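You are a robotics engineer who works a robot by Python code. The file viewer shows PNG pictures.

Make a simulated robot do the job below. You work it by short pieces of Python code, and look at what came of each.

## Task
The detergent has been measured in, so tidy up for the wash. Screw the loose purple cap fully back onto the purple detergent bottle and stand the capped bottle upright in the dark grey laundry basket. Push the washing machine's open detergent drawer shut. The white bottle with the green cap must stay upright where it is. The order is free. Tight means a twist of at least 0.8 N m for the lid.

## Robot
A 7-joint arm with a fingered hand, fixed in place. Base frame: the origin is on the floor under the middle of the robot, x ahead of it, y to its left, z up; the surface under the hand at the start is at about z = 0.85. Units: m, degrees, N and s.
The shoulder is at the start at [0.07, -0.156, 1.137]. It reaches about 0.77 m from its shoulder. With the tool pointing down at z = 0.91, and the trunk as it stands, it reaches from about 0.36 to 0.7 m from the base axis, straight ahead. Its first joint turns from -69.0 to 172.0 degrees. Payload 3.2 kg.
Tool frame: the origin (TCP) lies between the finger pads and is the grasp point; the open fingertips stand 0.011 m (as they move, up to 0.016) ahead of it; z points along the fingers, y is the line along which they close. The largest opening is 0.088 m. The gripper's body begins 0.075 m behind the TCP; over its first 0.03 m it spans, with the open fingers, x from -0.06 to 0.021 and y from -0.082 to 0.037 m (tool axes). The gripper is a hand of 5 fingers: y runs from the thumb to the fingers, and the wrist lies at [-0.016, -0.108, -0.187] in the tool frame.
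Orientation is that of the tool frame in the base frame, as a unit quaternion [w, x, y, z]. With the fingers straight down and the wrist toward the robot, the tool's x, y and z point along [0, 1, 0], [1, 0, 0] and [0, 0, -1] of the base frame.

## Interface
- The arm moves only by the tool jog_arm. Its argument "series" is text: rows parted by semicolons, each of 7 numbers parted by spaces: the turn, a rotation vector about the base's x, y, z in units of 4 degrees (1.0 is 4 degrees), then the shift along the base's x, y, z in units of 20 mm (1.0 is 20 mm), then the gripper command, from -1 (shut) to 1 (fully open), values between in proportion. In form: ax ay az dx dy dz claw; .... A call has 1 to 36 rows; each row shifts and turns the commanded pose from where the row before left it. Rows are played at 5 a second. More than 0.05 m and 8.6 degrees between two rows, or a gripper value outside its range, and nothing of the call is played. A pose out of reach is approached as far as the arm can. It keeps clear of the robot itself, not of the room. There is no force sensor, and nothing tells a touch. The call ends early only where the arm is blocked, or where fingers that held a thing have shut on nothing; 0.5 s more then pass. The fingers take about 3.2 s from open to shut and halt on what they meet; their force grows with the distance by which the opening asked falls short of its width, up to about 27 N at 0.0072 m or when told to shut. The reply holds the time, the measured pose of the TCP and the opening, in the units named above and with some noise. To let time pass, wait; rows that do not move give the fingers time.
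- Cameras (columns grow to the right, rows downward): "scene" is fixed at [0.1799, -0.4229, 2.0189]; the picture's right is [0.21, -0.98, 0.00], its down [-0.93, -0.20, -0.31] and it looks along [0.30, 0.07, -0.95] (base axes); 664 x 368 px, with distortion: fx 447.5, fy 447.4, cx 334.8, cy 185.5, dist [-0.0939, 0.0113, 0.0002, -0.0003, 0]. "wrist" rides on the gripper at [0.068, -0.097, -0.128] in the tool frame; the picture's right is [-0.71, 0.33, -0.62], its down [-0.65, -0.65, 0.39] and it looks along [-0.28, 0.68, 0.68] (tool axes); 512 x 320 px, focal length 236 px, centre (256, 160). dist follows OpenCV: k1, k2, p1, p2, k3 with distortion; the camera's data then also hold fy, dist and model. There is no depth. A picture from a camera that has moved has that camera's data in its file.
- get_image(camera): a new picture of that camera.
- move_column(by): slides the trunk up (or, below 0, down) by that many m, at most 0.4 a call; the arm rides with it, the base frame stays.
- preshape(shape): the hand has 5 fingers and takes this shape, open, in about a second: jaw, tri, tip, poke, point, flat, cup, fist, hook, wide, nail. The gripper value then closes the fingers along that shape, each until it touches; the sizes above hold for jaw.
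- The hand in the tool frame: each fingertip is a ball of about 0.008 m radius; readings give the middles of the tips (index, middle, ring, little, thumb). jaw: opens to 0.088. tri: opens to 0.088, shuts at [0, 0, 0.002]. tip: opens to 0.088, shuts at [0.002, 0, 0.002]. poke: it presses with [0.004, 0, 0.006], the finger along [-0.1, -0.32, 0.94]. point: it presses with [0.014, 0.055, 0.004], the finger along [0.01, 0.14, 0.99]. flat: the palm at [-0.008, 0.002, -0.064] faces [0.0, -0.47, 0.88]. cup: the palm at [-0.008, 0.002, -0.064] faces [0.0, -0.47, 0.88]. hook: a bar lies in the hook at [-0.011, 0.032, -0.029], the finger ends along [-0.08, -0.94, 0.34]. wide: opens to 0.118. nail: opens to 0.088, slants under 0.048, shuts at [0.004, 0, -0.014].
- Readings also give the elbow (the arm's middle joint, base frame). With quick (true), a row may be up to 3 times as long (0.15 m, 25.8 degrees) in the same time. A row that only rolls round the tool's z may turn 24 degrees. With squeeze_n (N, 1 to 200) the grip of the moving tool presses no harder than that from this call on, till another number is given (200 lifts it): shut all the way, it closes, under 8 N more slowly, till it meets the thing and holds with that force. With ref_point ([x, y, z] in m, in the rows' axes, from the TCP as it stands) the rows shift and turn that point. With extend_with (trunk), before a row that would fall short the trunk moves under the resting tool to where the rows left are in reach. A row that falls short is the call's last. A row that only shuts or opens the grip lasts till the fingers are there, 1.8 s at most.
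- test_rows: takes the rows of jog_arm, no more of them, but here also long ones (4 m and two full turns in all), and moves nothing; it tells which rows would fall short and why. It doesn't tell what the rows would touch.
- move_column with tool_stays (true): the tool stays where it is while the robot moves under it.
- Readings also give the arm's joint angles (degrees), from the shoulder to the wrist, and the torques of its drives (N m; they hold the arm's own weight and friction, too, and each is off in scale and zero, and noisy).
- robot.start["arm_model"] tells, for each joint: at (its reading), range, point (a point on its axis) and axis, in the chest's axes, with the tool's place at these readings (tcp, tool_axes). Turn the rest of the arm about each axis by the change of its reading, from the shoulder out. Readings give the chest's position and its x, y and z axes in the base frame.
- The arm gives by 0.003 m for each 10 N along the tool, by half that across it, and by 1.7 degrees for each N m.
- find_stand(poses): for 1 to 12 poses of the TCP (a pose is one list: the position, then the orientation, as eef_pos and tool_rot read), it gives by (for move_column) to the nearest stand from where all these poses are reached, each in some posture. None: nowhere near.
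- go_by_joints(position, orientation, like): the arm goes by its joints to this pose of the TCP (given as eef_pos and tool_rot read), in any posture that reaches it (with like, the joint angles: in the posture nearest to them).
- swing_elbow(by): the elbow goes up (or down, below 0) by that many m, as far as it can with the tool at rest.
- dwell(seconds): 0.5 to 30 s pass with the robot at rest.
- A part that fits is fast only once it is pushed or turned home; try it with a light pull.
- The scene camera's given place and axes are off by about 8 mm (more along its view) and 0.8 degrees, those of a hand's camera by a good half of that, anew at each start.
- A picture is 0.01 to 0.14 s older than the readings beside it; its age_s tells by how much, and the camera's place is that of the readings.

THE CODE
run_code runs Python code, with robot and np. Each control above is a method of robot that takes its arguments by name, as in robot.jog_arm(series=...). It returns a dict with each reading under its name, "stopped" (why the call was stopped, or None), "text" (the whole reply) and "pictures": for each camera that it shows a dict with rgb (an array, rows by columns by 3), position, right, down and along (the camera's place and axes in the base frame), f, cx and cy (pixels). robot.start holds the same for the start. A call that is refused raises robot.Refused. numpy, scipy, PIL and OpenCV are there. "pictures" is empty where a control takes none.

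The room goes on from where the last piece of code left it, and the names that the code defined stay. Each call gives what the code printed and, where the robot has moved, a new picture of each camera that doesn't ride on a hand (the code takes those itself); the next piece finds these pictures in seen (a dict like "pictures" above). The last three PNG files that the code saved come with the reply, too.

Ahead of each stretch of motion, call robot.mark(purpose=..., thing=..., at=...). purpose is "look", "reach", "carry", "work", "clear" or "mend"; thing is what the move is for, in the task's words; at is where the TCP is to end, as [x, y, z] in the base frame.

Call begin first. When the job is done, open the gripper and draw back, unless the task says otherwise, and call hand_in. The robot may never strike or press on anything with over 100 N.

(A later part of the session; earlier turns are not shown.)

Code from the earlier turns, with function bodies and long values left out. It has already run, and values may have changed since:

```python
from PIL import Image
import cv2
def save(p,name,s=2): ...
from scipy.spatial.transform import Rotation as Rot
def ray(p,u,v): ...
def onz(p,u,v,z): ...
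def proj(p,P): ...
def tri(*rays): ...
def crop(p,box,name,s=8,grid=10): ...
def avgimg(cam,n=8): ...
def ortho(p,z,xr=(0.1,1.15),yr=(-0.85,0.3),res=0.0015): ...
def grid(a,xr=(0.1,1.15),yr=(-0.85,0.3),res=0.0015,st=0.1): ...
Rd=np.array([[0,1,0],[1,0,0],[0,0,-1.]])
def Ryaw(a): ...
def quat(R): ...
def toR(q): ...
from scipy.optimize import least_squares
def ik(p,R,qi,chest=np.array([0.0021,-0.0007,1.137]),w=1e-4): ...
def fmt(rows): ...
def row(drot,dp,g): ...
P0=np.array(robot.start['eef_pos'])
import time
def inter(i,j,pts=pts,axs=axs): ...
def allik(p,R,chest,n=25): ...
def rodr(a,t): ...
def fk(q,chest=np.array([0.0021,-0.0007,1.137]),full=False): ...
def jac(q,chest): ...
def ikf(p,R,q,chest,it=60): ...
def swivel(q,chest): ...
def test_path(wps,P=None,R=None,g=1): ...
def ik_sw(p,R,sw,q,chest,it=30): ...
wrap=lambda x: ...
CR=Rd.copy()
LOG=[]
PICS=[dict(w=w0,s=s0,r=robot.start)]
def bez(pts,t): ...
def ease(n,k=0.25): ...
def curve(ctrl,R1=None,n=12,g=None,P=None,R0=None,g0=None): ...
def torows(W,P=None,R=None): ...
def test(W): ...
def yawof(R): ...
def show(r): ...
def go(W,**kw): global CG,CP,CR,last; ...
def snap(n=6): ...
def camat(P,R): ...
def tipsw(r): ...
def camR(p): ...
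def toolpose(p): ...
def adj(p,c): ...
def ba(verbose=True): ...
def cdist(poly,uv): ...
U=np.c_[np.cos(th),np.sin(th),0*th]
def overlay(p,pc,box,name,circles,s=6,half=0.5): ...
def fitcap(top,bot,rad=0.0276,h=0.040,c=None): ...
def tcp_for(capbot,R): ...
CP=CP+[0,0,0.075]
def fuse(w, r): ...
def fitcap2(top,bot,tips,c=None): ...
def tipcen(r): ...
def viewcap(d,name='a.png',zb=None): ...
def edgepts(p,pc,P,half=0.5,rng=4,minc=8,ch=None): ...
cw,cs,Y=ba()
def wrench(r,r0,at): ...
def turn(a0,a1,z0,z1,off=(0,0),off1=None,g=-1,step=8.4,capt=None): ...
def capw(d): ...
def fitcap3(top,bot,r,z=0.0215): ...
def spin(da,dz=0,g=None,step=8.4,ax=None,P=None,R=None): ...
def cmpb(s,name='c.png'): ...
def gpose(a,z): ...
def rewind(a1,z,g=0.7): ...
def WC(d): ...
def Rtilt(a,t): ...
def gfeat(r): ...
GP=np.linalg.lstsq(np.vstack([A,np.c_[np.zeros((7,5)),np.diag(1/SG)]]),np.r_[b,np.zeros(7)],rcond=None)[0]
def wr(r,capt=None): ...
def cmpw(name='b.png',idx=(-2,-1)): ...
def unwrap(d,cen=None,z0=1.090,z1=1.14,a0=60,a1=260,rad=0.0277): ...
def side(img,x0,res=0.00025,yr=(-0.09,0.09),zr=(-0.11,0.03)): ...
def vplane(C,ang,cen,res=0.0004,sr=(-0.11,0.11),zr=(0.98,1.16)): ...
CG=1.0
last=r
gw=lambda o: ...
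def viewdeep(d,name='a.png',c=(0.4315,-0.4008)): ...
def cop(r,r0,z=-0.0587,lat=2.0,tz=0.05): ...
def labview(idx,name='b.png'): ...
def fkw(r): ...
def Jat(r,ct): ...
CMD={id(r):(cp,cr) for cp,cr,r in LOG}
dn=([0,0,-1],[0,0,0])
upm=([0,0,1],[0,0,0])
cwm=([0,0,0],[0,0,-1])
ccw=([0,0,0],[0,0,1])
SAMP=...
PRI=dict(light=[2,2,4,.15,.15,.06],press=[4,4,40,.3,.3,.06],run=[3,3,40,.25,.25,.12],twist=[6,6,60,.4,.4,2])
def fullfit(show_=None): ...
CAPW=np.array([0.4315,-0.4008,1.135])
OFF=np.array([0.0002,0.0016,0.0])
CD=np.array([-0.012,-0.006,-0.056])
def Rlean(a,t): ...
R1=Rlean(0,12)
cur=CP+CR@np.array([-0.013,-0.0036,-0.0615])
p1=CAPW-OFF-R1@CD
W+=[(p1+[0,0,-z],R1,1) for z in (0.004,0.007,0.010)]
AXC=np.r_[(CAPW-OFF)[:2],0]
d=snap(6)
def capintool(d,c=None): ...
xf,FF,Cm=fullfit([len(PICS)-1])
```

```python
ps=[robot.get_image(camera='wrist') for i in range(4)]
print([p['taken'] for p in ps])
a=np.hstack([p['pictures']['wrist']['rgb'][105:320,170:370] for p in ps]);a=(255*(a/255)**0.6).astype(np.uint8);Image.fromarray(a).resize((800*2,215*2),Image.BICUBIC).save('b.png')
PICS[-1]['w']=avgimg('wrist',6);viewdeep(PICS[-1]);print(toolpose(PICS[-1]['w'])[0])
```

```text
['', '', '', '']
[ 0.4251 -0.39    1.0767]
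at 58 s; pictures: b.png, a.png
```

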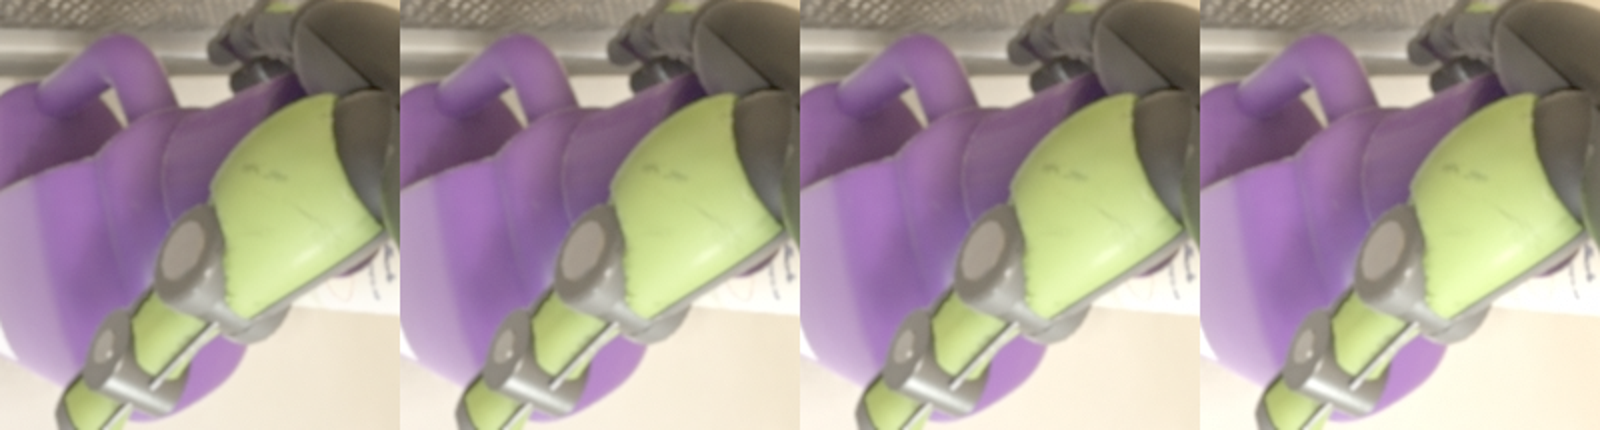

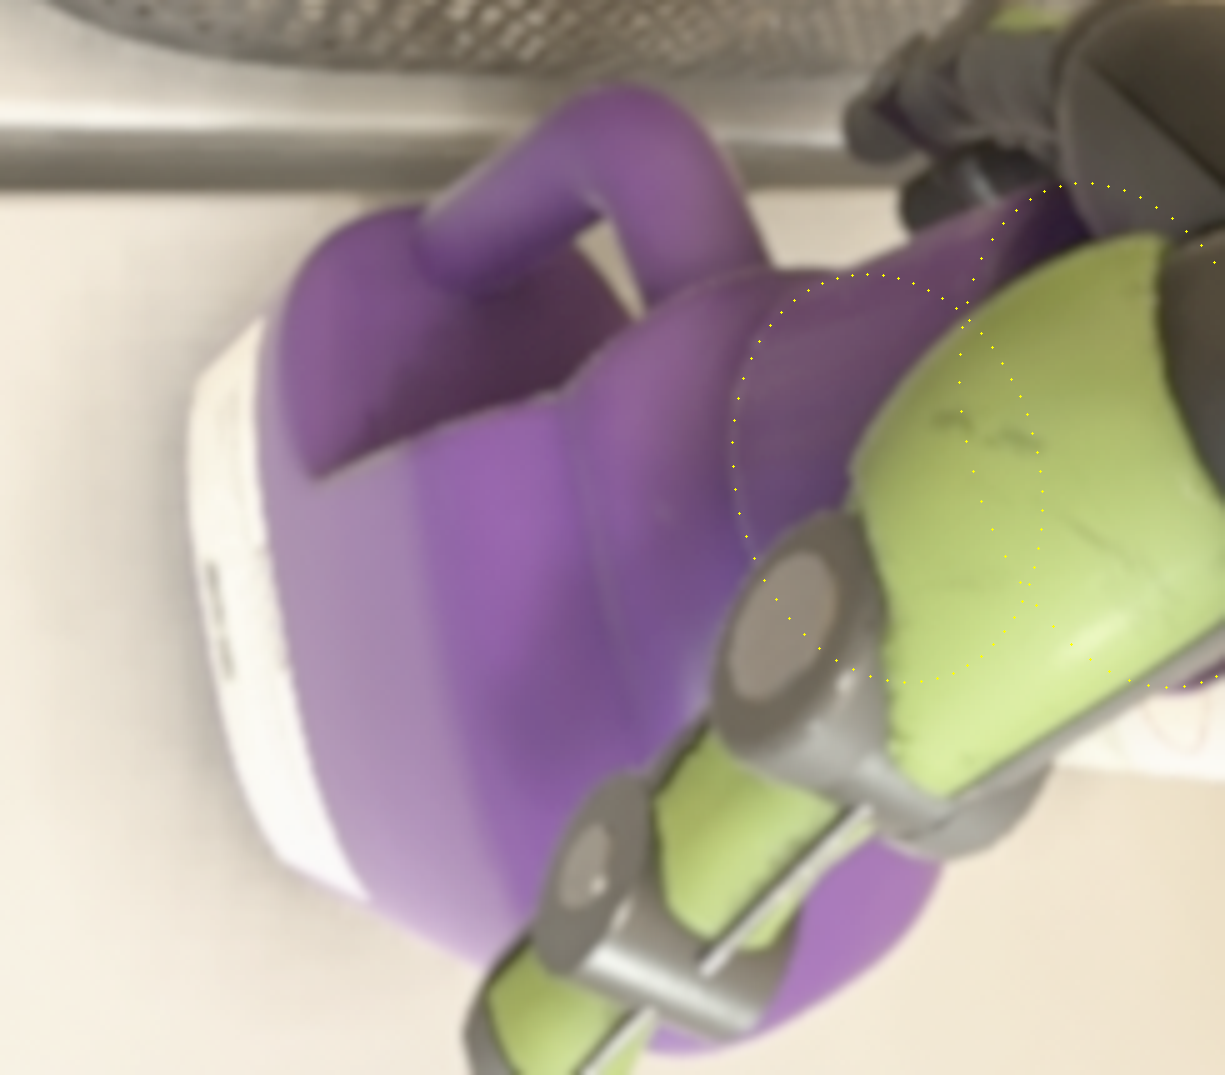

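```python
dP=np.array([0.0005,0.0,-0.014])
W=[(CP+dP*k/4,CR,CG) for k in (1,2,3,4)]
AXC=AXC+np.r_[dP[:2],0]
W+=spin(-14,-0.002,step=3.5,P=W[-1][0])
robot.mark(purpose='work',thing='purple cap',at=[float(v) for v in W[-1][0]])
r=go(W)
def assess():
    d=snap(6);print(toolpose(d['w'])[0],np.degrees(Rot.from_matrix(toolpose(d['w'])[1]@CR.T).as_rotvec()));viewdeep(d);labview((-2,-1))
    print(capintool(d));SAMP[len(PICS)-1]=(cwm,(list(capintool(d)),'twist'));return fullfit([17,23]+list(range(24,len(PICS))))
xf,FF,Cm=assess()
```

```text
stopped None t 59.6 pos [0.4328, -0.385, 1.0749] dpos mm [ 3.7  4.4 21.9] drot [-2.76 -3.    0.68] yaw -13.7 open 0.1179
  q [142.9, -10.1, -53.6, 108.3, -109.3, 46.5, 107.7] tau [-6.48, 3.95, 1.11, 5.2, -2.33, -0.21, 0.2] chest [-0.0042, 0.0048, 1.2121] elbow [0.232, -0.1335, 1.3993]
  tips [[0.0092, 0.0649, -0.0102], [-0.0098, 0.0668, -0.007], [-0.0263, 0.0662, -0.0111], [-0.0493, 0.0603, -0.0311], [-0.0006, -0.0685, -0.004]]
[ 0.4334 -0.3848  1.0742] [-2.6393 -2.8873  0.5935]
[-0.0179 -0.0068 -0.0595]
chi2 673.4402902125853 dof 382
grav [ 2.502  1.497 -0.002  0.047  0.074] 
scale [1.41 0.74 1.14 1.04 1.33 1.23 1.07] 
off [-0.41  0.28 -0.75  0.25  0.05  0.2   0.06] 
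fric [ 0.18  0.18  0.2  -0.08  0.14  0.02  0.02] 
comp deg/Nm [0.117 0.219 0.176 0.048 0.251 0.161 1.844] trunk [ 0.0116  0.011  -0.3232 -0.0563 -0.1002]
17 [-2.57  3.09 18.39  0.25 -0.16  0.6 ] [0.89 0.91 1.19 0.19 0.23 0.13]
23 [-1.89  5.4  18.28  0.23 -0.13  0.39] [0.89 1.01 1.23 0.17 0.22 0.14]
24 [-0.06 -0.79 13.    0.08 -0.22 -0.02] [0.75 0.63 0.97 0.1  0.18 0.05]
25 [-3.33  8.73 33.96 -0.16 -0.64  0.12] [1.26 1.47 1.85 0.2  0.26 0.12]
at 60 s; pictures: scene, a.png, b.png
```

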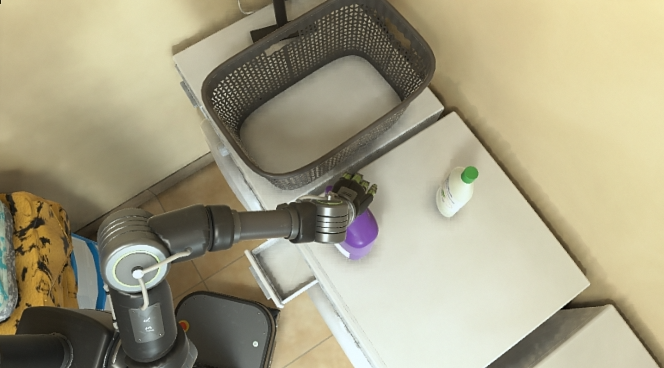

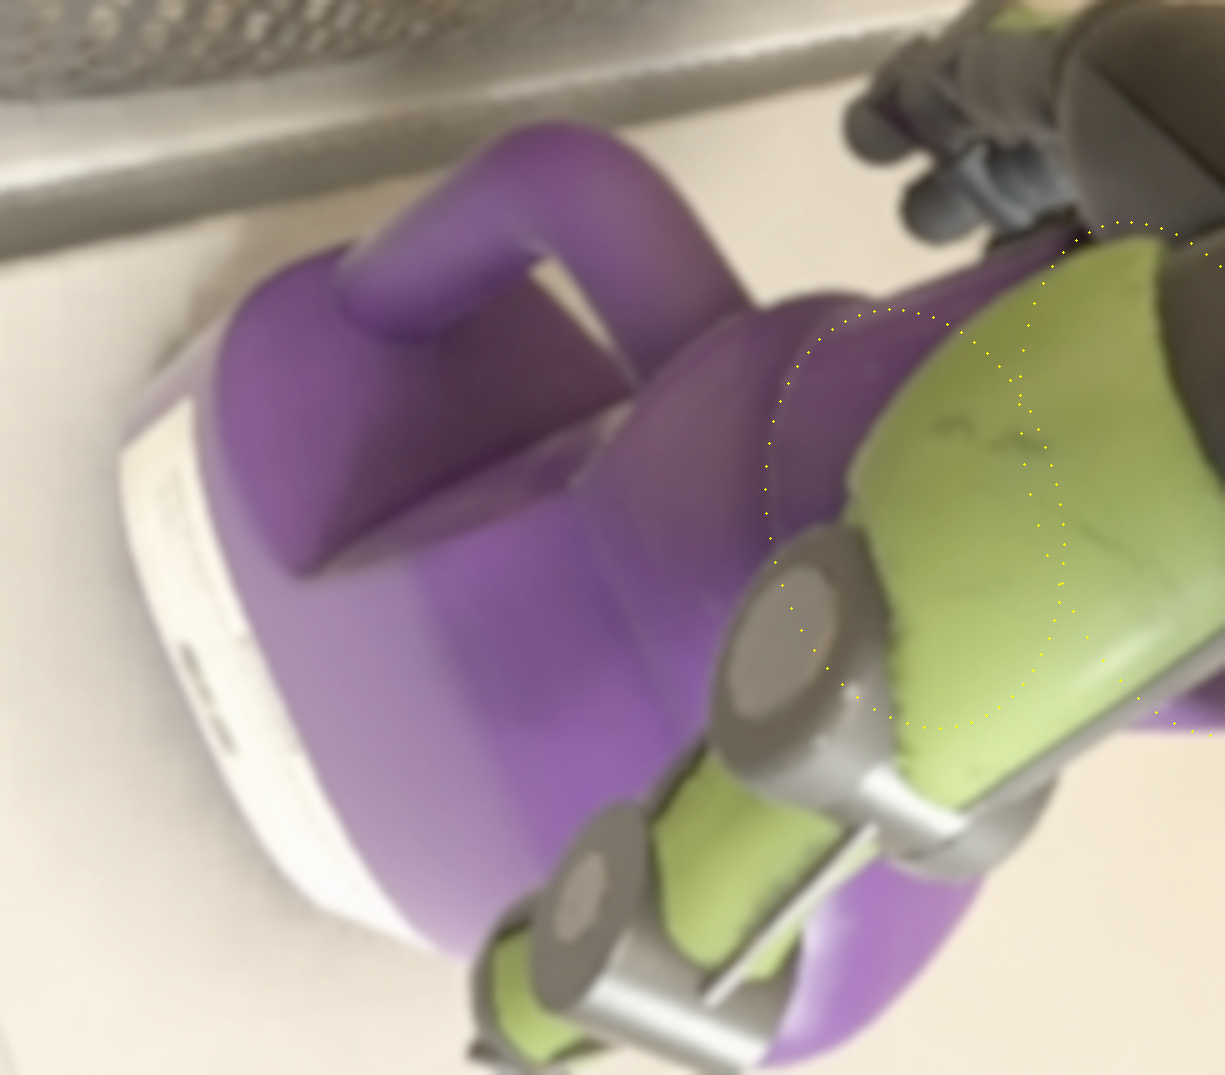

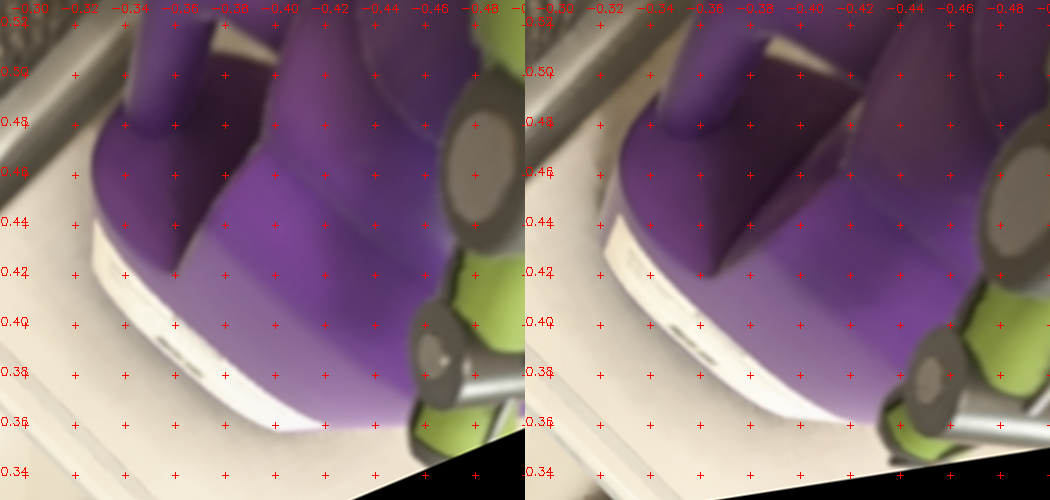

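```python
CD=np.array([-0.004,-0.001,-0.063])
R1=Rlean(35,-20);p1=CAPW-OFF+[0,0,0.05]-R1@CD
robot.mark(purpose='reach',thing='purple cap',at=[float(v) for v in p1-[0,0,0.05]])
W=[(CP+np.array([0.002,0.005,0.024])*k/3,CR,CG) for k in (1,2,3)]
top0=W[-1][0]+CR@CD;Rs=CR;n=9
for k,s in enumerate(ease(n)):
    s2=s*s*0.3+s*0.7
    R=Rlean(-14+49*s2,12-32*s2);t=top0+(CAPW-OFF+[0,0,0.05]-top0)*np.array([s,s,1-(1-s)**2]);W.append((t-R@CD,R,CG))
for p,R,g in W[3:]:
    T=np.array(last['fingertips'])@R.T+p;print(np.round(np.linalg.norm(T[:,:2]-CAPW[:2],axis=1),3),T[:,2].round(3))
print(np.round(np.linalg.norm(np.array(torows(W))[:,:3],axis=1)*4,1))
print(test(W+[(p1-[0,0,0.07],R1,1)]+spin(-60,P=p1-[0,0,0.07],R=R1,step=5)))
```

```text
[0.067 0.064 0.065 0.071 0.071] [1.078 1.075 1.079 1.1   1.098]
[0.069 0.066 0.068 0.073 0.069] [1.089 1.086 1.09  1.111 1.103]
[0.071 0.07  0.071 0.076 0.066] [1.103 1.1   1.104 1.125 1.108]
[0.074 0.073 0.075 0.079 0.063] [1.116 1.113 1.117 1.137 1.112]
[0.076 0.076 0.078 0.081 0.059] [1.128 1.125 1.129 1.149 1.113]
[0.078 0.079 0.081 0.082 0.055] [1.139 1.136 1.14  1.159 1.113]
[0.079 0.081 0.082 0.082 0.05 ] [1.149 1.146 1.15  1.168 1.11 ]
[0.08  0.082 0.083 0.082 0.046] [1.155 1.153 1.157 1.174 1.108]
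[0.08  0.082 0.083 0.082 0.044] [1.158 1.156 1.159 1.176 1.106]
[0.  0.  0.  1.8 4.5 6.9 7.6 8.3 9.  9.7 7.5 3.2]
every row is in reach
at 60 s; pictures: scene
```

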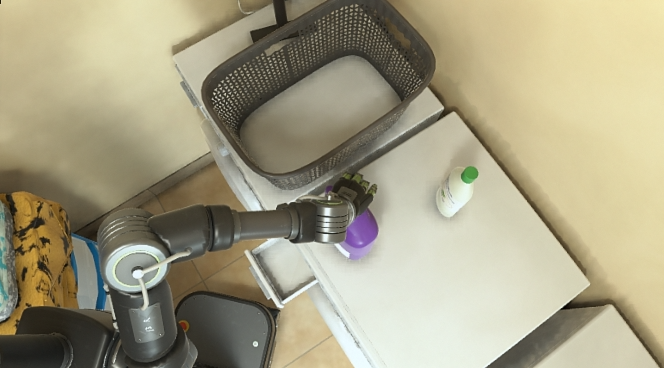

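```python
W=W[:3];n=11;back=-Ryaw(35)[:,1]*0.008
for k,s in enumerate(ease(n)):
    s2=s*s*0.3+s*0.7
    R=Rlean(-14+49*s2,12-32*s2);t=top0+(CAPW-OFF+[0,0,0.052]-top0)*np.array([s,s,1-(1-s)**2])+back*s2;W.append((t-R@CD,R,CG))
r=go(W);d=snap(3);SAMP[len(PICS)-1]=(upm,None)
r=robot.preshape(shape='hook');CG=1.0;last=r;show(r)
time.sleep(1.0)
d=snap(4);CMD[id(r)]=(CP.copy(),CR.copy());save(d['w'],'w.png',3);cmpb(d['s'])
Image.fromarray(np.hstack([side(d['w']['rgb'],0.015),side(d['w']['rgb'],0.035)])).save('a.png')
```

```text
stopped None t 62.9 pos [0.4419, -0.3891, 1.1284] dpos mm [1.  1.7 0.3] drot [-0.24  0.11  0.23] yaw 35.3 open 0.1178
  q [153.6, 19.0, -54.3, 92.8, -109.1, 78.6, 58.1] tau [8.93, -3.88, -0.92, -3.72, 0.85, 0.77, 0.1] chest [0.0004, -0.002, 1.2113] elbow [0.1883, -0.2561, 1.4072]
  tips [[0.0092, 0.0649, -0.0102], [-0.0087, 0.0658, -0.0061], [-0.0263, 0.0662, -0.0111], [-0.0493, 0.0603, -0.0311], [-0.0006, -0.0685, -0.004]]
stopped None t 64.5 pos [0.4418, -0.3893, 1.1282] dpos mm [0.9 1.5 0.1] drot [-0.12  0.05  0.19] yaw 35.2 open 0.0401
  q [153.5, 18.9, -54.3, 92.9, -109.0, 78.6, 58.1] tau [9.96, -4.23, -1.17, -3.86, 0.87, 0.81, 0.1] chest [0.0004, -0.0021, 1.2113] elbow [0.1883, -0.2561, 1.4072]
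  tips [[0.0082, 0.0321, -0.0158], [-0.0115, 0.0389, -0.0092], [-0.031, 0.0303, -0.0146], [-0.0524, 0.0206, -0.0267], [0.045, 0.0373, -0.0384]]
at 65 s; pictures: scene, w.png, c.png, a.png
```

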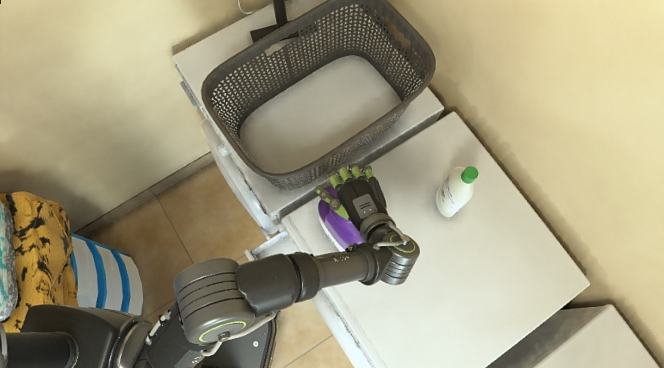

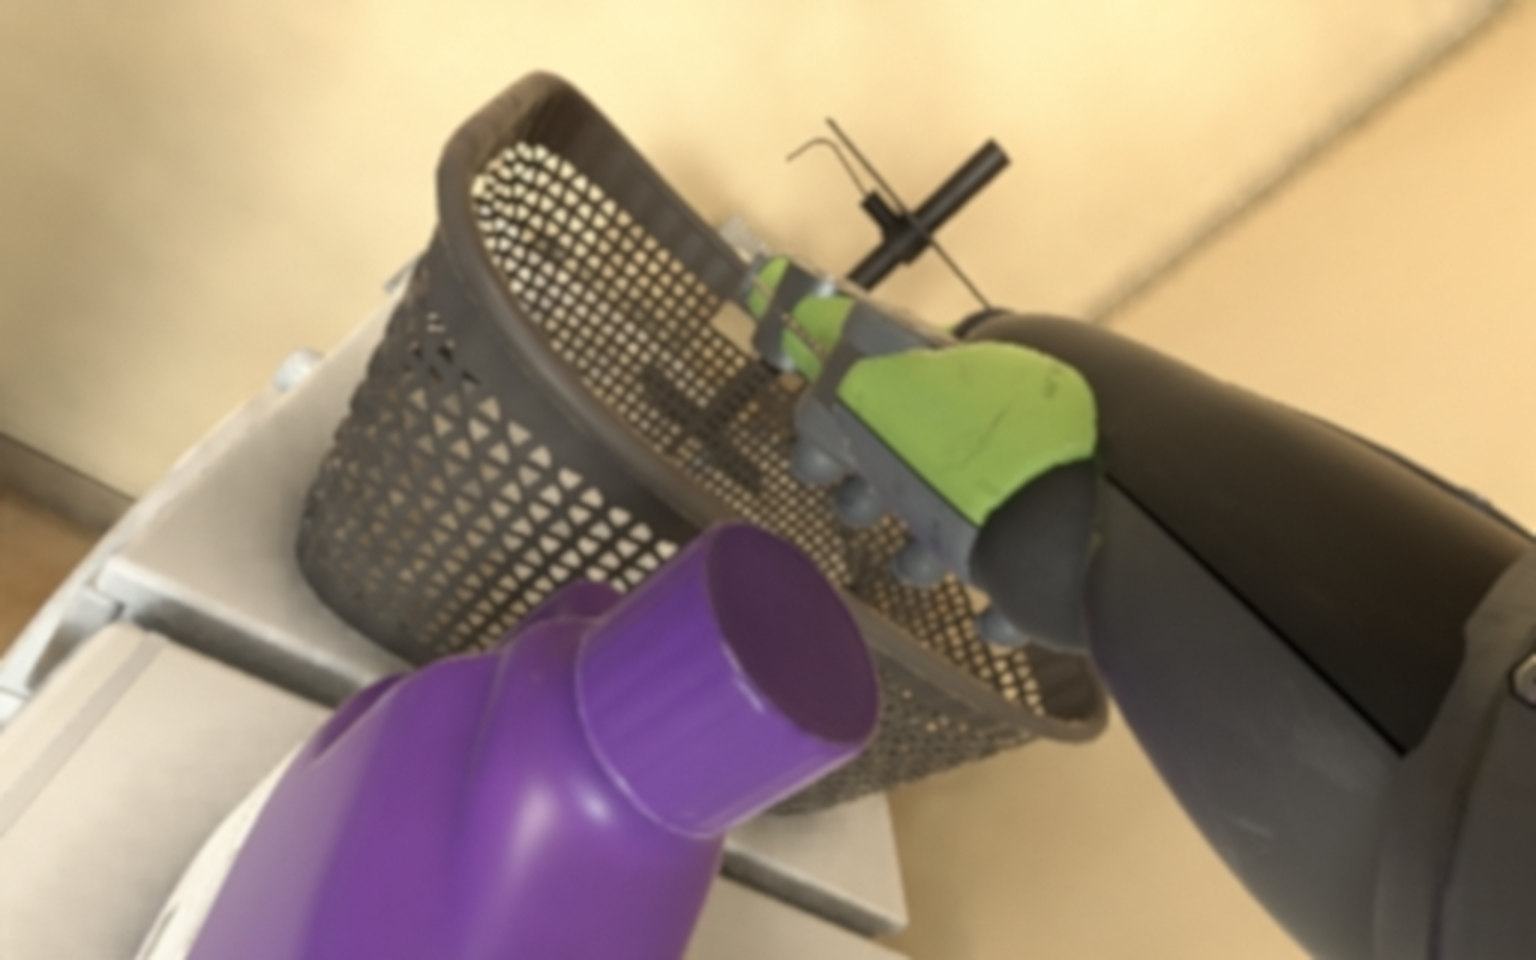

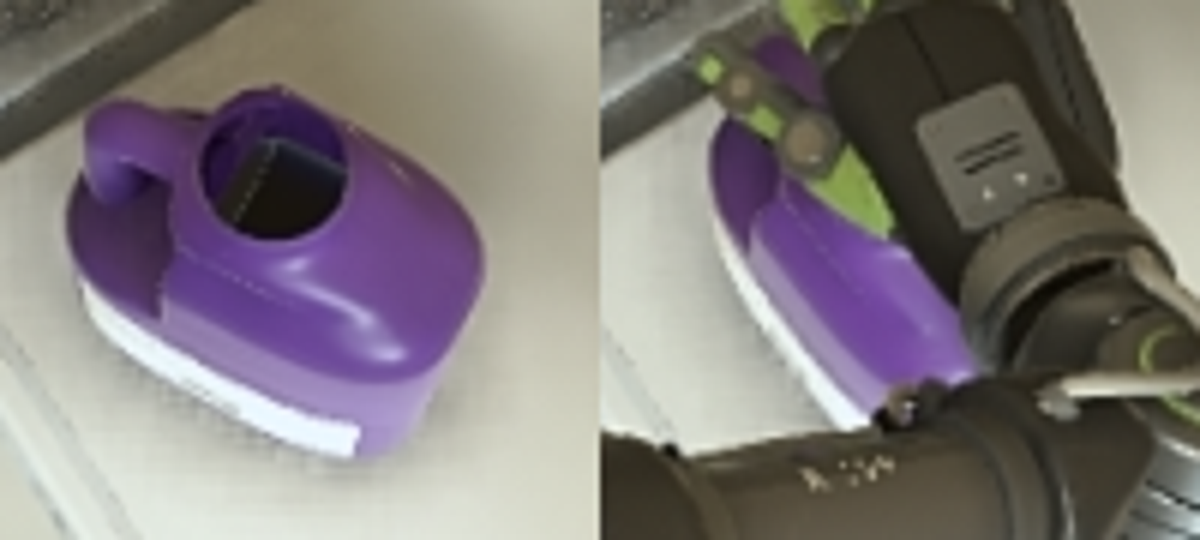

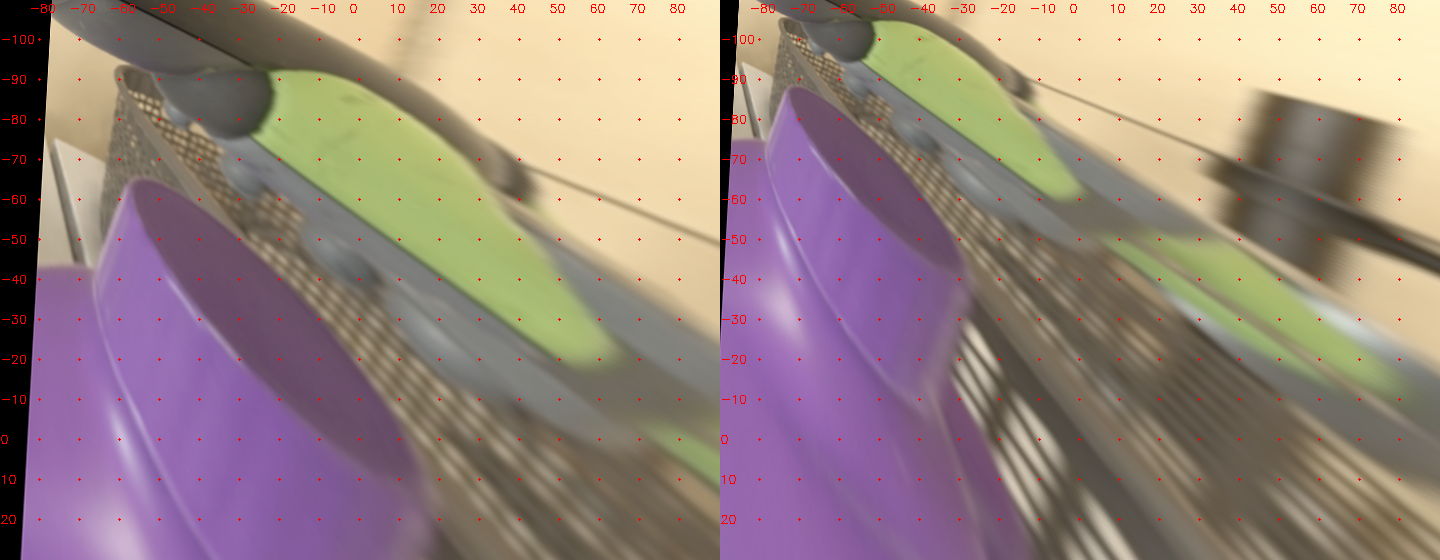

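```python
d=PICS[-1];d['w']=avgimg('wrist',12);d['s']=avgimg('scene',16);Pt,Rt=toolpose(fuse(d['w'],d['r']))
LV=np.array([0,0.883,0.469]);NV=np.array([0,-0.469,0.883]);PO=np.array([0,0.002,-0.064])
def palmview(C,n,res=0.0003):
    X,L=np.meshgrid(np.arange(0.08,-0.08,-res),np.arange(0.09,-0.08,-res))
    Pw=(PO+X.ravel()[:,None]*[1,0,0]+L.ravel()[:,None]*LV+n*NV)@Rt.T+Pt;uv=proj(C,Pw)
    a=cv2.remap((255*(C['rgb']/255)**0.7).astype(np.uint8),uv[:,0].reshape(X.shape).astype(np.float32),uv[:,1].reshape(X.shape).astype(np.float32),cv2.INTER_CUBIC)
    for x in np.arange(-0.07,0.075,0.01):
        c=int((0.08-x)/res);cv2.putText(a,'%d'%round(x*1000),(c-10,12),0,0.35,(255,0,0),1)
        for l in np.arange(-0.07,0.085,0.01):
            rr=int((0.09-l)/res);cv2.circle(a,(c,rr),1,(255,0,0),-1)
            if x>0.065:cv2.putText(a,'%d'%round(l*1000),(0,rr+4),0,0.35,(255,0,0),1)
    return a
SCn=adj(d['s'],cs)
Image.fromarray(np.hstack([palmview(SCn,0.0),palmview(SCn,-0.01)])).resize((1600,850)).save('a.png')
def ln(r):
    T=np.array(r['fingertips'])-PO;return np.c_[T[:,0],T@LV,T@NV].round(4)
print(ln(d['r']))
C=WC(d)
def fitcapw(d,c0):
    C=WC(d);c=np.array(c0,float)
    for it in range(2):
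        cam=C['position'];near=((cam[:2]-c[:2])@U[:,:2].T)/np.linalg.norm(cam[:2]-c[:2])
        top=edgepts(d['w'],C,(c+0.0277*U)[::4],half=0,minc=12);top=np.array(top)
        R=least_squares(lambda x:cdist(proj(C,np.r_[x,1.135]+0.0277*U),top),c[:2],x_scale=.001,loss='soft_l1');c[:2]=R.x
    return c
c=fitcapw(d,CAPW);print(c)
overlay(d['w'],C,(170,70,380,290),'b.png',[(c+0.0277*U,(255,255,0)),(c-[0,0,.0405]+0.0277*U,(255,255,0))]+[((PO+np.linspace([0.007,0,0]+LV*-0.042,[0.045,0,0]+LV*0.043,90)+NV*n)@Rt.T+Pt,col) for n,col in((0,(255,0,0)),(0.01,(0,255,255)),(0.02,(0,0,255)))],s=5,half=0)
```

```text
[[ 0.0082  0.0492  0.0284]
 [-0.0115  0.0583  0.0311]
 [-0.031   0.0482  0.0303]
 [-0.0524  0.0339  0.0242]
 [ 0.045   0.0432  0.006 ]]
[ 0.4335 -0.3996  1.135 ]
at 65 s; pictures: a.png, b.png
```

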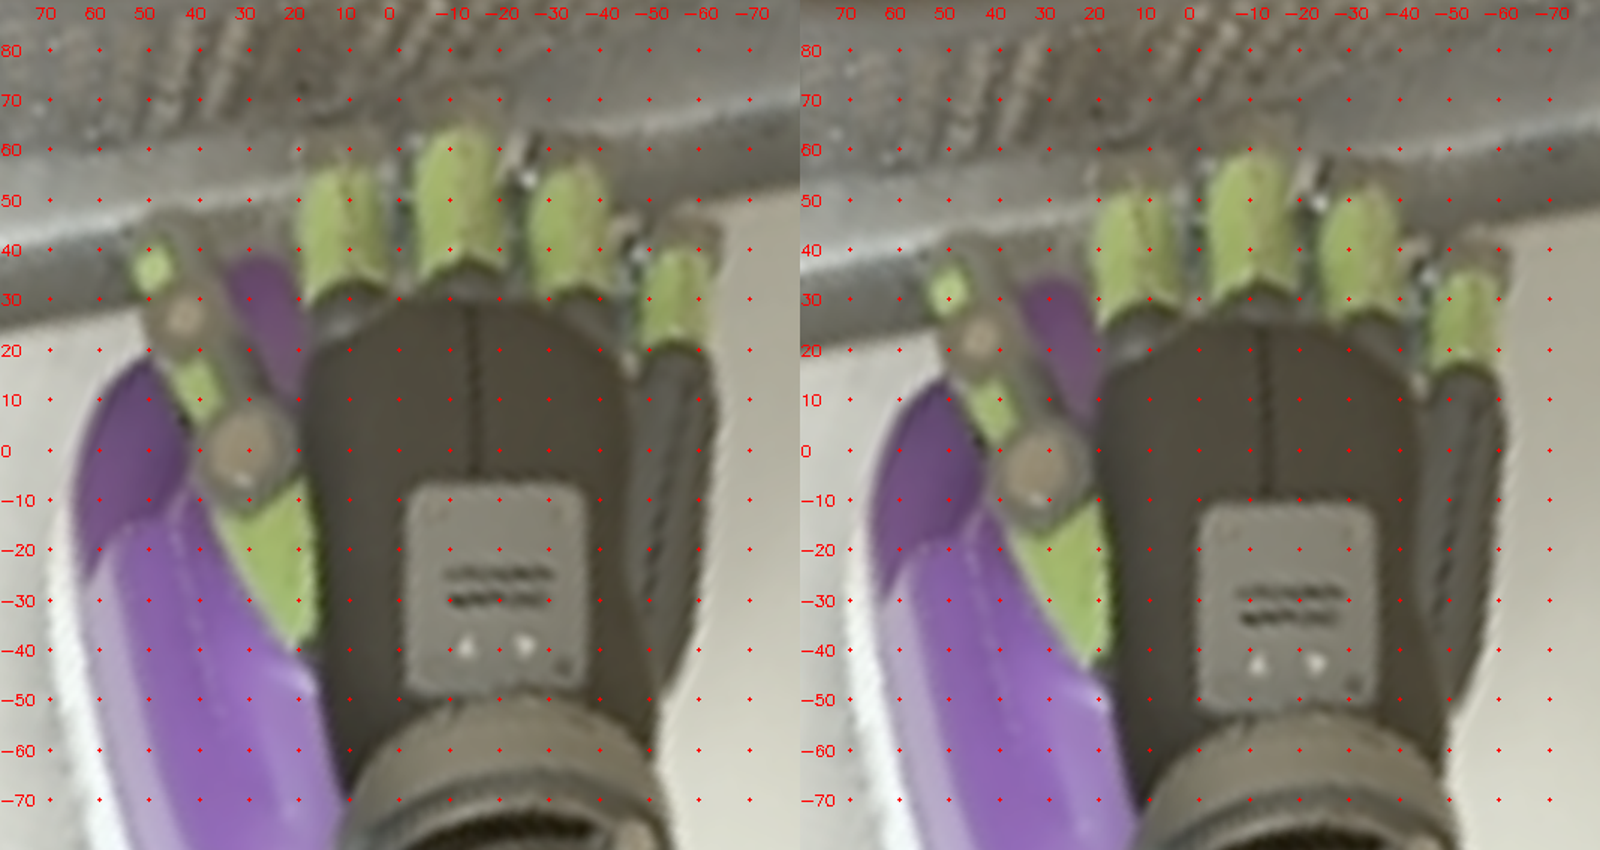

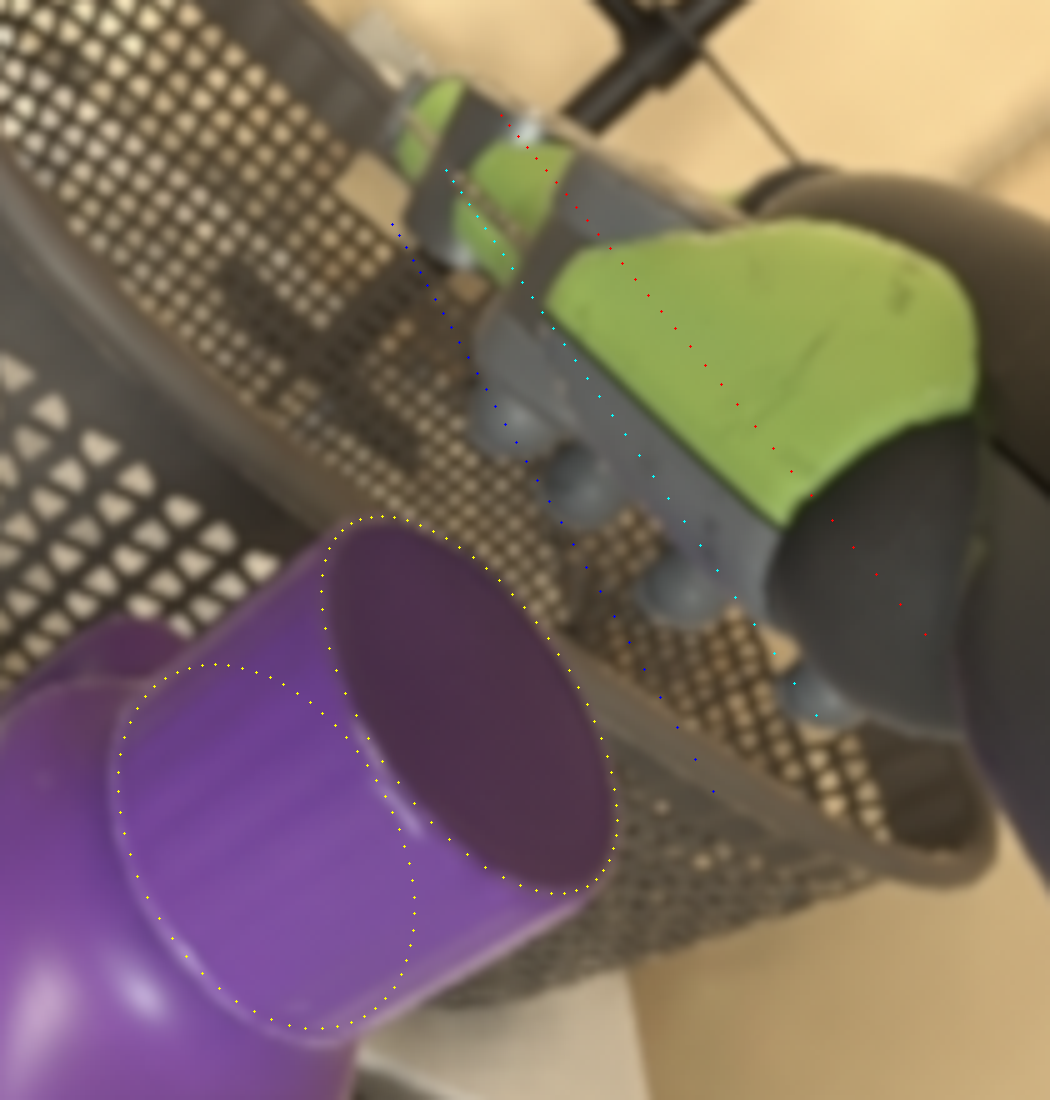

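```python
CAPW=np.array([0.4333,-0.3998,1.135]);OFF=np.array([0.0007,0.0015,0])
def ptool(x,l,n): return PO+np.array([x,0,0])+l*LV+n*NV
def Rhook(a,t=-22,ro=0): return Ryaw(a)@Rot.from_euler('y',ro,degrees=True).as_matrix()@Rot.from_euler('x',t,degrees=True).as_matrix()
R1=Rhook(35);CD=ptool(0.001,0.0,0.016)
p1=CAPW-OFF+[0,0,0.006]-R1@CD
W=curve([p1+[0,0,0.015],p1],R1,n=5,g=0.65)
r=go(W);time.sleep(1);print(ln(r));d=snap(4);SAMP[len(PICS)-1]=(dn,None)
def viewhook(d,name='a.png'):
    w=dict(rgb=(255*(d['w']['rgb']/255)**0.7).astype(np.uint8))
    overlay(w,WC(d),(130,70,380,300),name,[(CAPW+0.0277*U,(255,255,0)),(CAPW-[0,0,.0405]+0.0277*U,(255,255,0))],s=5,half=0)
    c=capintool(d)-PO;print('cap top in palm coords',np.round([c[0],c@LV,c@NV],4))
viewhook(d)
```

```text
stopped None t 65.9 pos [0.453, -0.3862, 1.0961] dpos mm [ 0.3  2.3 -0.7] drot [-0.09 -0.1   0.12] yaw 35.2 open 0.033
  q [150.2, 22.9, -50.9, 92.7, -106.2, 76.2, 53.7] tau [9.58, -4.24, -0.89, -3.8, 0.87, 0.87, 0.08] chest [0.0005, -0.0022, 1.2113] elbow [0.199, -0.2731, 1.3953]
  tips [[0.0088, 0.0232, -0.0196], [-0.0109, 0.0253, -0.0144], [-0.031, 0.0208, -0.0205], [-0.0501, 0.0121, -0.0327], [0.0446, 0.035, -0.0376]]
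[[ 0.0088  0.0395  0.0293]
 [-0.0109  0.0438  0.0329]
 [-0.031   0.037   0.0296]
 [-0.0501  0.0236  0.0229]
 [ 0.0446  0.0415  0.0078]]
cap top in palm coords [0.0002 0.0008 0.0209]
at 66 s; pictures: scene, a.png
```

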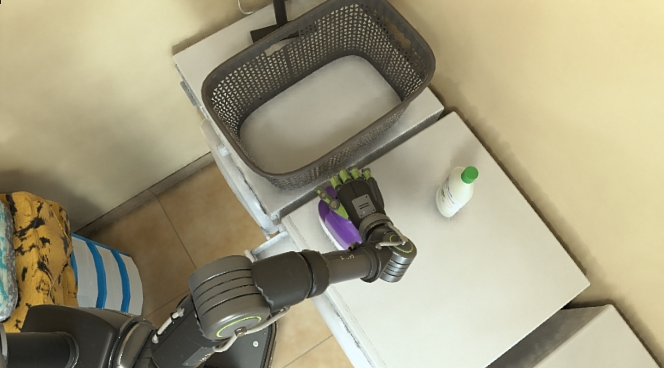

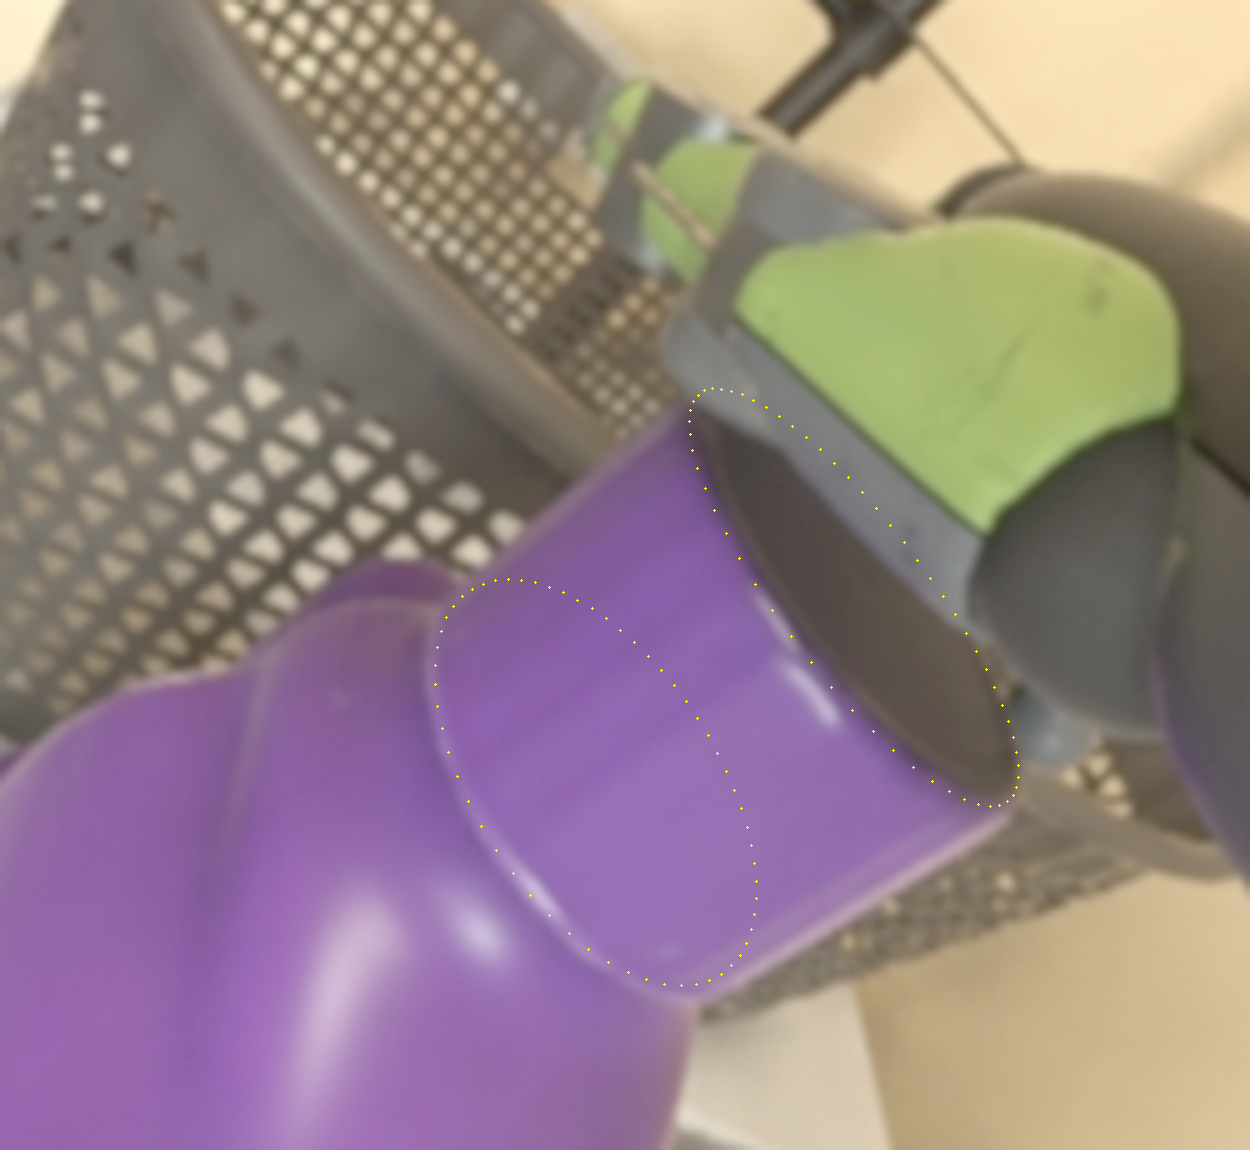

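```python
CD=ptool(0.003,0.001,0.019)
p1=CAPW-OFF-R1@CD
robot.mark(purpose='work',thing='purple cap',at=[float(v) for v in p1])
W=[(p1+[0,0,z],R1,CG) for z in (0.001,-0.003,-0.007,-0.011)]
r=go(W);print(ln(r));d=snap(4);viewhook(d)
SAMP[len(PICS)-1]=(dn,(list(capintool(d)),'press'));xf,FF,Cm=fullfit([len(PICS)-1])
```

```text
stopped None t 67.2 pos [0.4524, -0.3874, 1.0881] dpos mm [-0.8  3.1  5.2] drot [0.28 0.37 0.13] yaw 35.0 open 0.033
  q [148.5, 24.2, -50.3, 91.4, -106.0, 76.4, 53.5] tau [5.11, -2.87, -1.32, -2.0, -0.38, -0.45, -0.22] chest [-0.0003, -0.0023, 1.2125] elbow [0.1982, -0.2773, 1.3901]
  tips [[0.0088, 0.0232, -0.0196], [-0.0109, 0.0253, -0.0144], [-0.031, 0.0208, -0.0205], [-0.0501, 0.0121, -0.0327], [0.0444, 0.0371, -0.0378]]
[[ 0.0088  0.0395  0.0293]
 [-0.0109  0.0438  0.0329]
 [-0.031   0.037   0.0296]
 [-0.0501  0.0236  0.0229]
 [ 0.0444  0.0433  0.0067]]
cap top in palm coords [0.0015 0.0013 0.0128]
chi2 787.1671153081911 dof 427
grav [2.452 1.572 0.003 0.052 0.078] 
scale [1.41 0.73 1.19 1.03 1.32 1.25 1.11] 
off [-0.75  0.37 -0.54  0.38  0.05  0.17  0.05] 
fric [ 0.07  0.15  0.12 -0.05  0.1   0.03  0.02] 
comp deg/Nm [0.133 0.19  0.178 0.046 0.109 0.13  2.308] trunk [ 0.0116  0.0116 -0.3447 -0.0584 -0.1044]
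29 [-0.66  0.36  8.74  0.13  0.09 -0.02] [0.64 0.57 0.78 0.1  0.13 0.06]
at 67 s; pictures: scene, a.png
```

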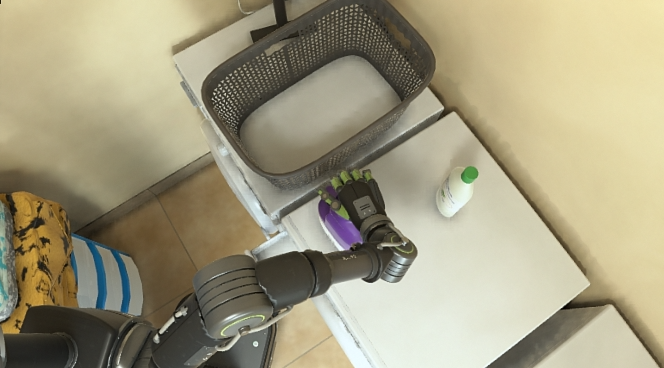

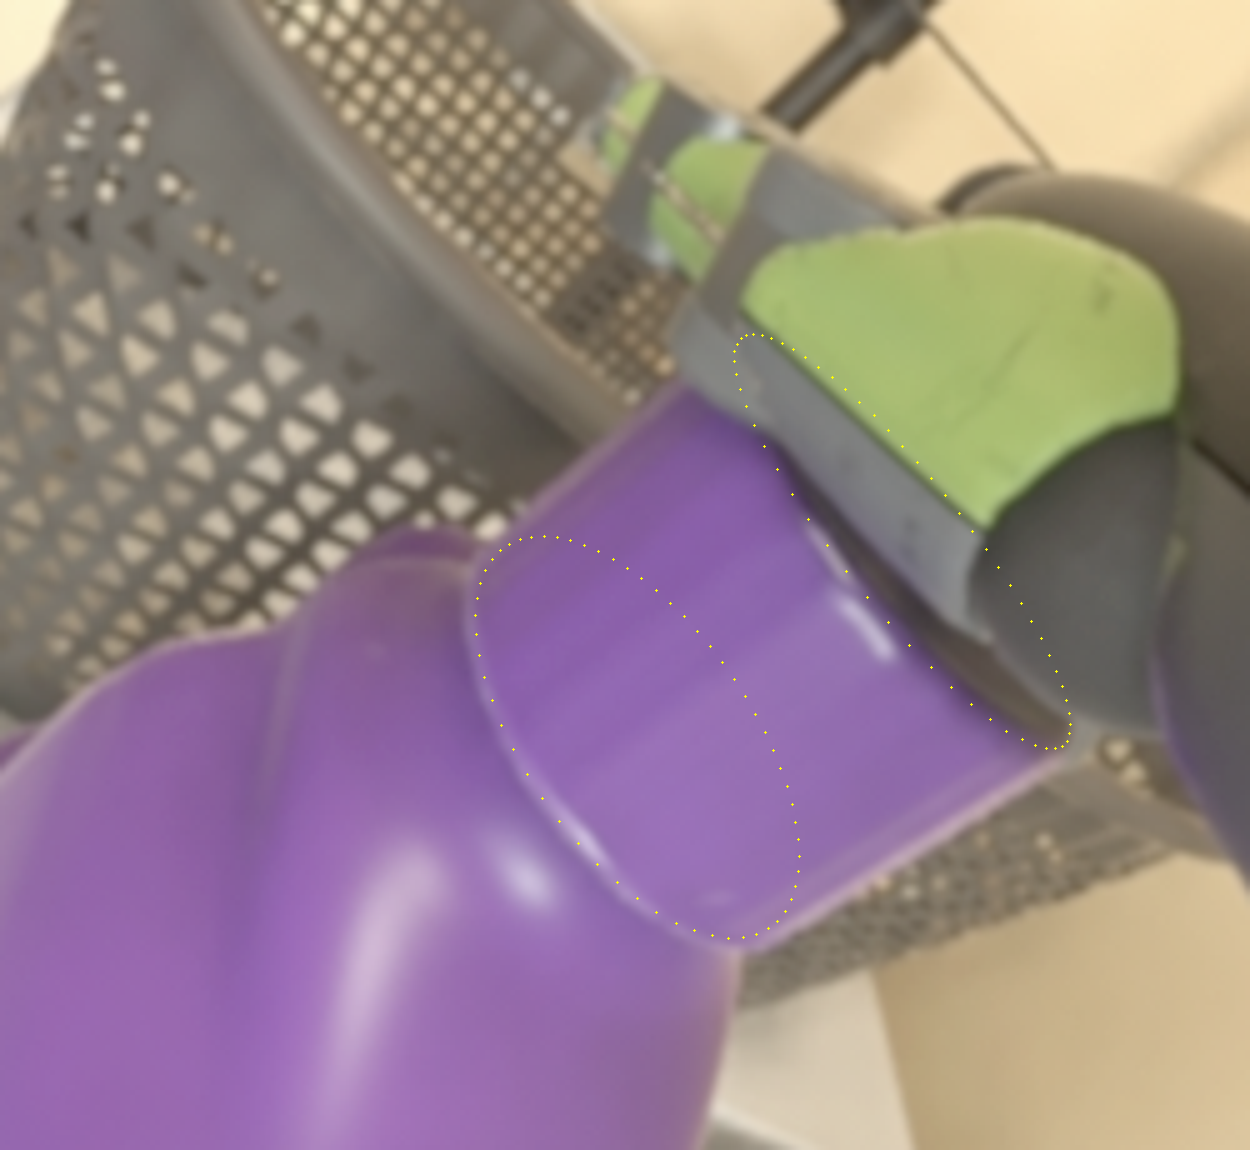

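```python
def cmd_for(Fw,R,cd,capw=None):
    # commanded pose that leaves the cap's top at cd (tool) under the wrench Fw on the hand
    dx=Cm@Fw;Rc=Rot.from_rotvec(-dx[3:]).as_matrix()@R
    return (CAPW if capw is None else capw)-OFF-dx[:3]-Rc@cd,Rc
def presswrench(P,R,T=0):
    rr=R@(ptool(0.026,0,0)-ptool(0.002,0.001,0));rr[2]=0;return np.r_[0,0,P,np.cross(rr,[0,0,P])+[0,0,T]]
CD=ptool(0.0025,0.001,0.0128)
pa,Ra=cmd_for(presswrench(8.7,R1),R1,CD);print(pa,CP,np.degrees(Rot.from_matrix(Ra@CR.T).as_rotvec()))
CD=ptool(0.0025,0.001,0.0105)
pb,Rb=cmd_for(presswrench(40,R1),R1,CD);print(pb,np.degrees(Rot.from_matrix(Rb@CR.T).as_rotvec()),Cm@presswrench(40,R1))
W=curve([pb],Rb,n=7)
r=go(W);print(ln(r));d=snap(6);viewhook(d,'b.png')
SAMP[len(PICS)-1]=(dn,(list(capintool(d)),'ridge'));PRI['ridge']=[5,5,60,1,1,.08];PRI['ridget']=[6,6,60,1,1,2];SAMP[len(PICS)-2]=(dn,(SAMP[len(PICS)-2][1][0],'ridge'))
xf,FF,Cm=fullfit([len(PICS)-2,len(PICS)-1])
```

```text
[ 0.4513 -0.3927  1.0823] [ 0.4532 -0.3905  1.0829] [-0.2736  0.2639  0.1301]
[ 0.4472 -0.4008  1.0607] [-1.2581  1.2131  0.5984] [ 0.0039  0.0093  0.0242  0.022  -0.0212 -0.0104]
stopped None t 69.1 pos [0.4486, -0.3898, 1.0857] dpos mm [ 1.4 11.  25. ] drot [ 0.14  1.3  -0.36] yaw 35.1 open 0.033
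  q [146.2, 24.2, -50.8, 88.9, -106.8, 76.9, 55.2] tau [-9.77, 2.55, -7.68, 3.37, -4.48, -6.01, -1.32] chest [-0.0031, 0.0063, 1.2121] elbow [0.207, -0.2785, 1.3839]
  tips [[0.0088, 0.0232, -0.0196], [-0.0109, 0.0253, -0.0144], [-0.031, 0.0208, -0.0205], [-0.0501, 0.0121, -0.0327], [0.0437, 0.0385, -0.0395]]
[[ 0.0088  0.0395  0.0293]
 [-0.0109  0.0438  0.0329]
 [-0.031   0.037   0.0296]
 [-0.0501  0.0236  0.0229]
 [ 0.0437  0.0437  0.0045]]
cap top in palm coords [0.0016 0.0029 0.011 ]
chi2 1356.9330619259893 dof 442
grav [ 2.532  1.557 -0.001  0.057  0.061] 
scale [1.46 0.77 1.25 1.06 1.33 1.29 1.2 ] 
off [-1.27  0.58 -0.56  0.47  0.02  0.19  0.11] 
fric [ 0.07  0.32  0.17 -0.03  0.09  0.02  0.03] 
comp deg/Nm [0.09  0.229 0.082 0.088 0.01  0.015 3.671] trunk [ 0.0126  0.012  -0.3958 -0.0736 -0.1087]
29 [-0.62  0.49  8.61  0.1   0.06 -0.03] [0.63 0.57 0.79 0.11 0.14 0.07]
30 [ 1.79 11.44 37.3   0.53  0.45 -0.02] [1.   1.13 1.74 0.21 0.27 0.08]
at 69 s; pictures: scene, b.png
```

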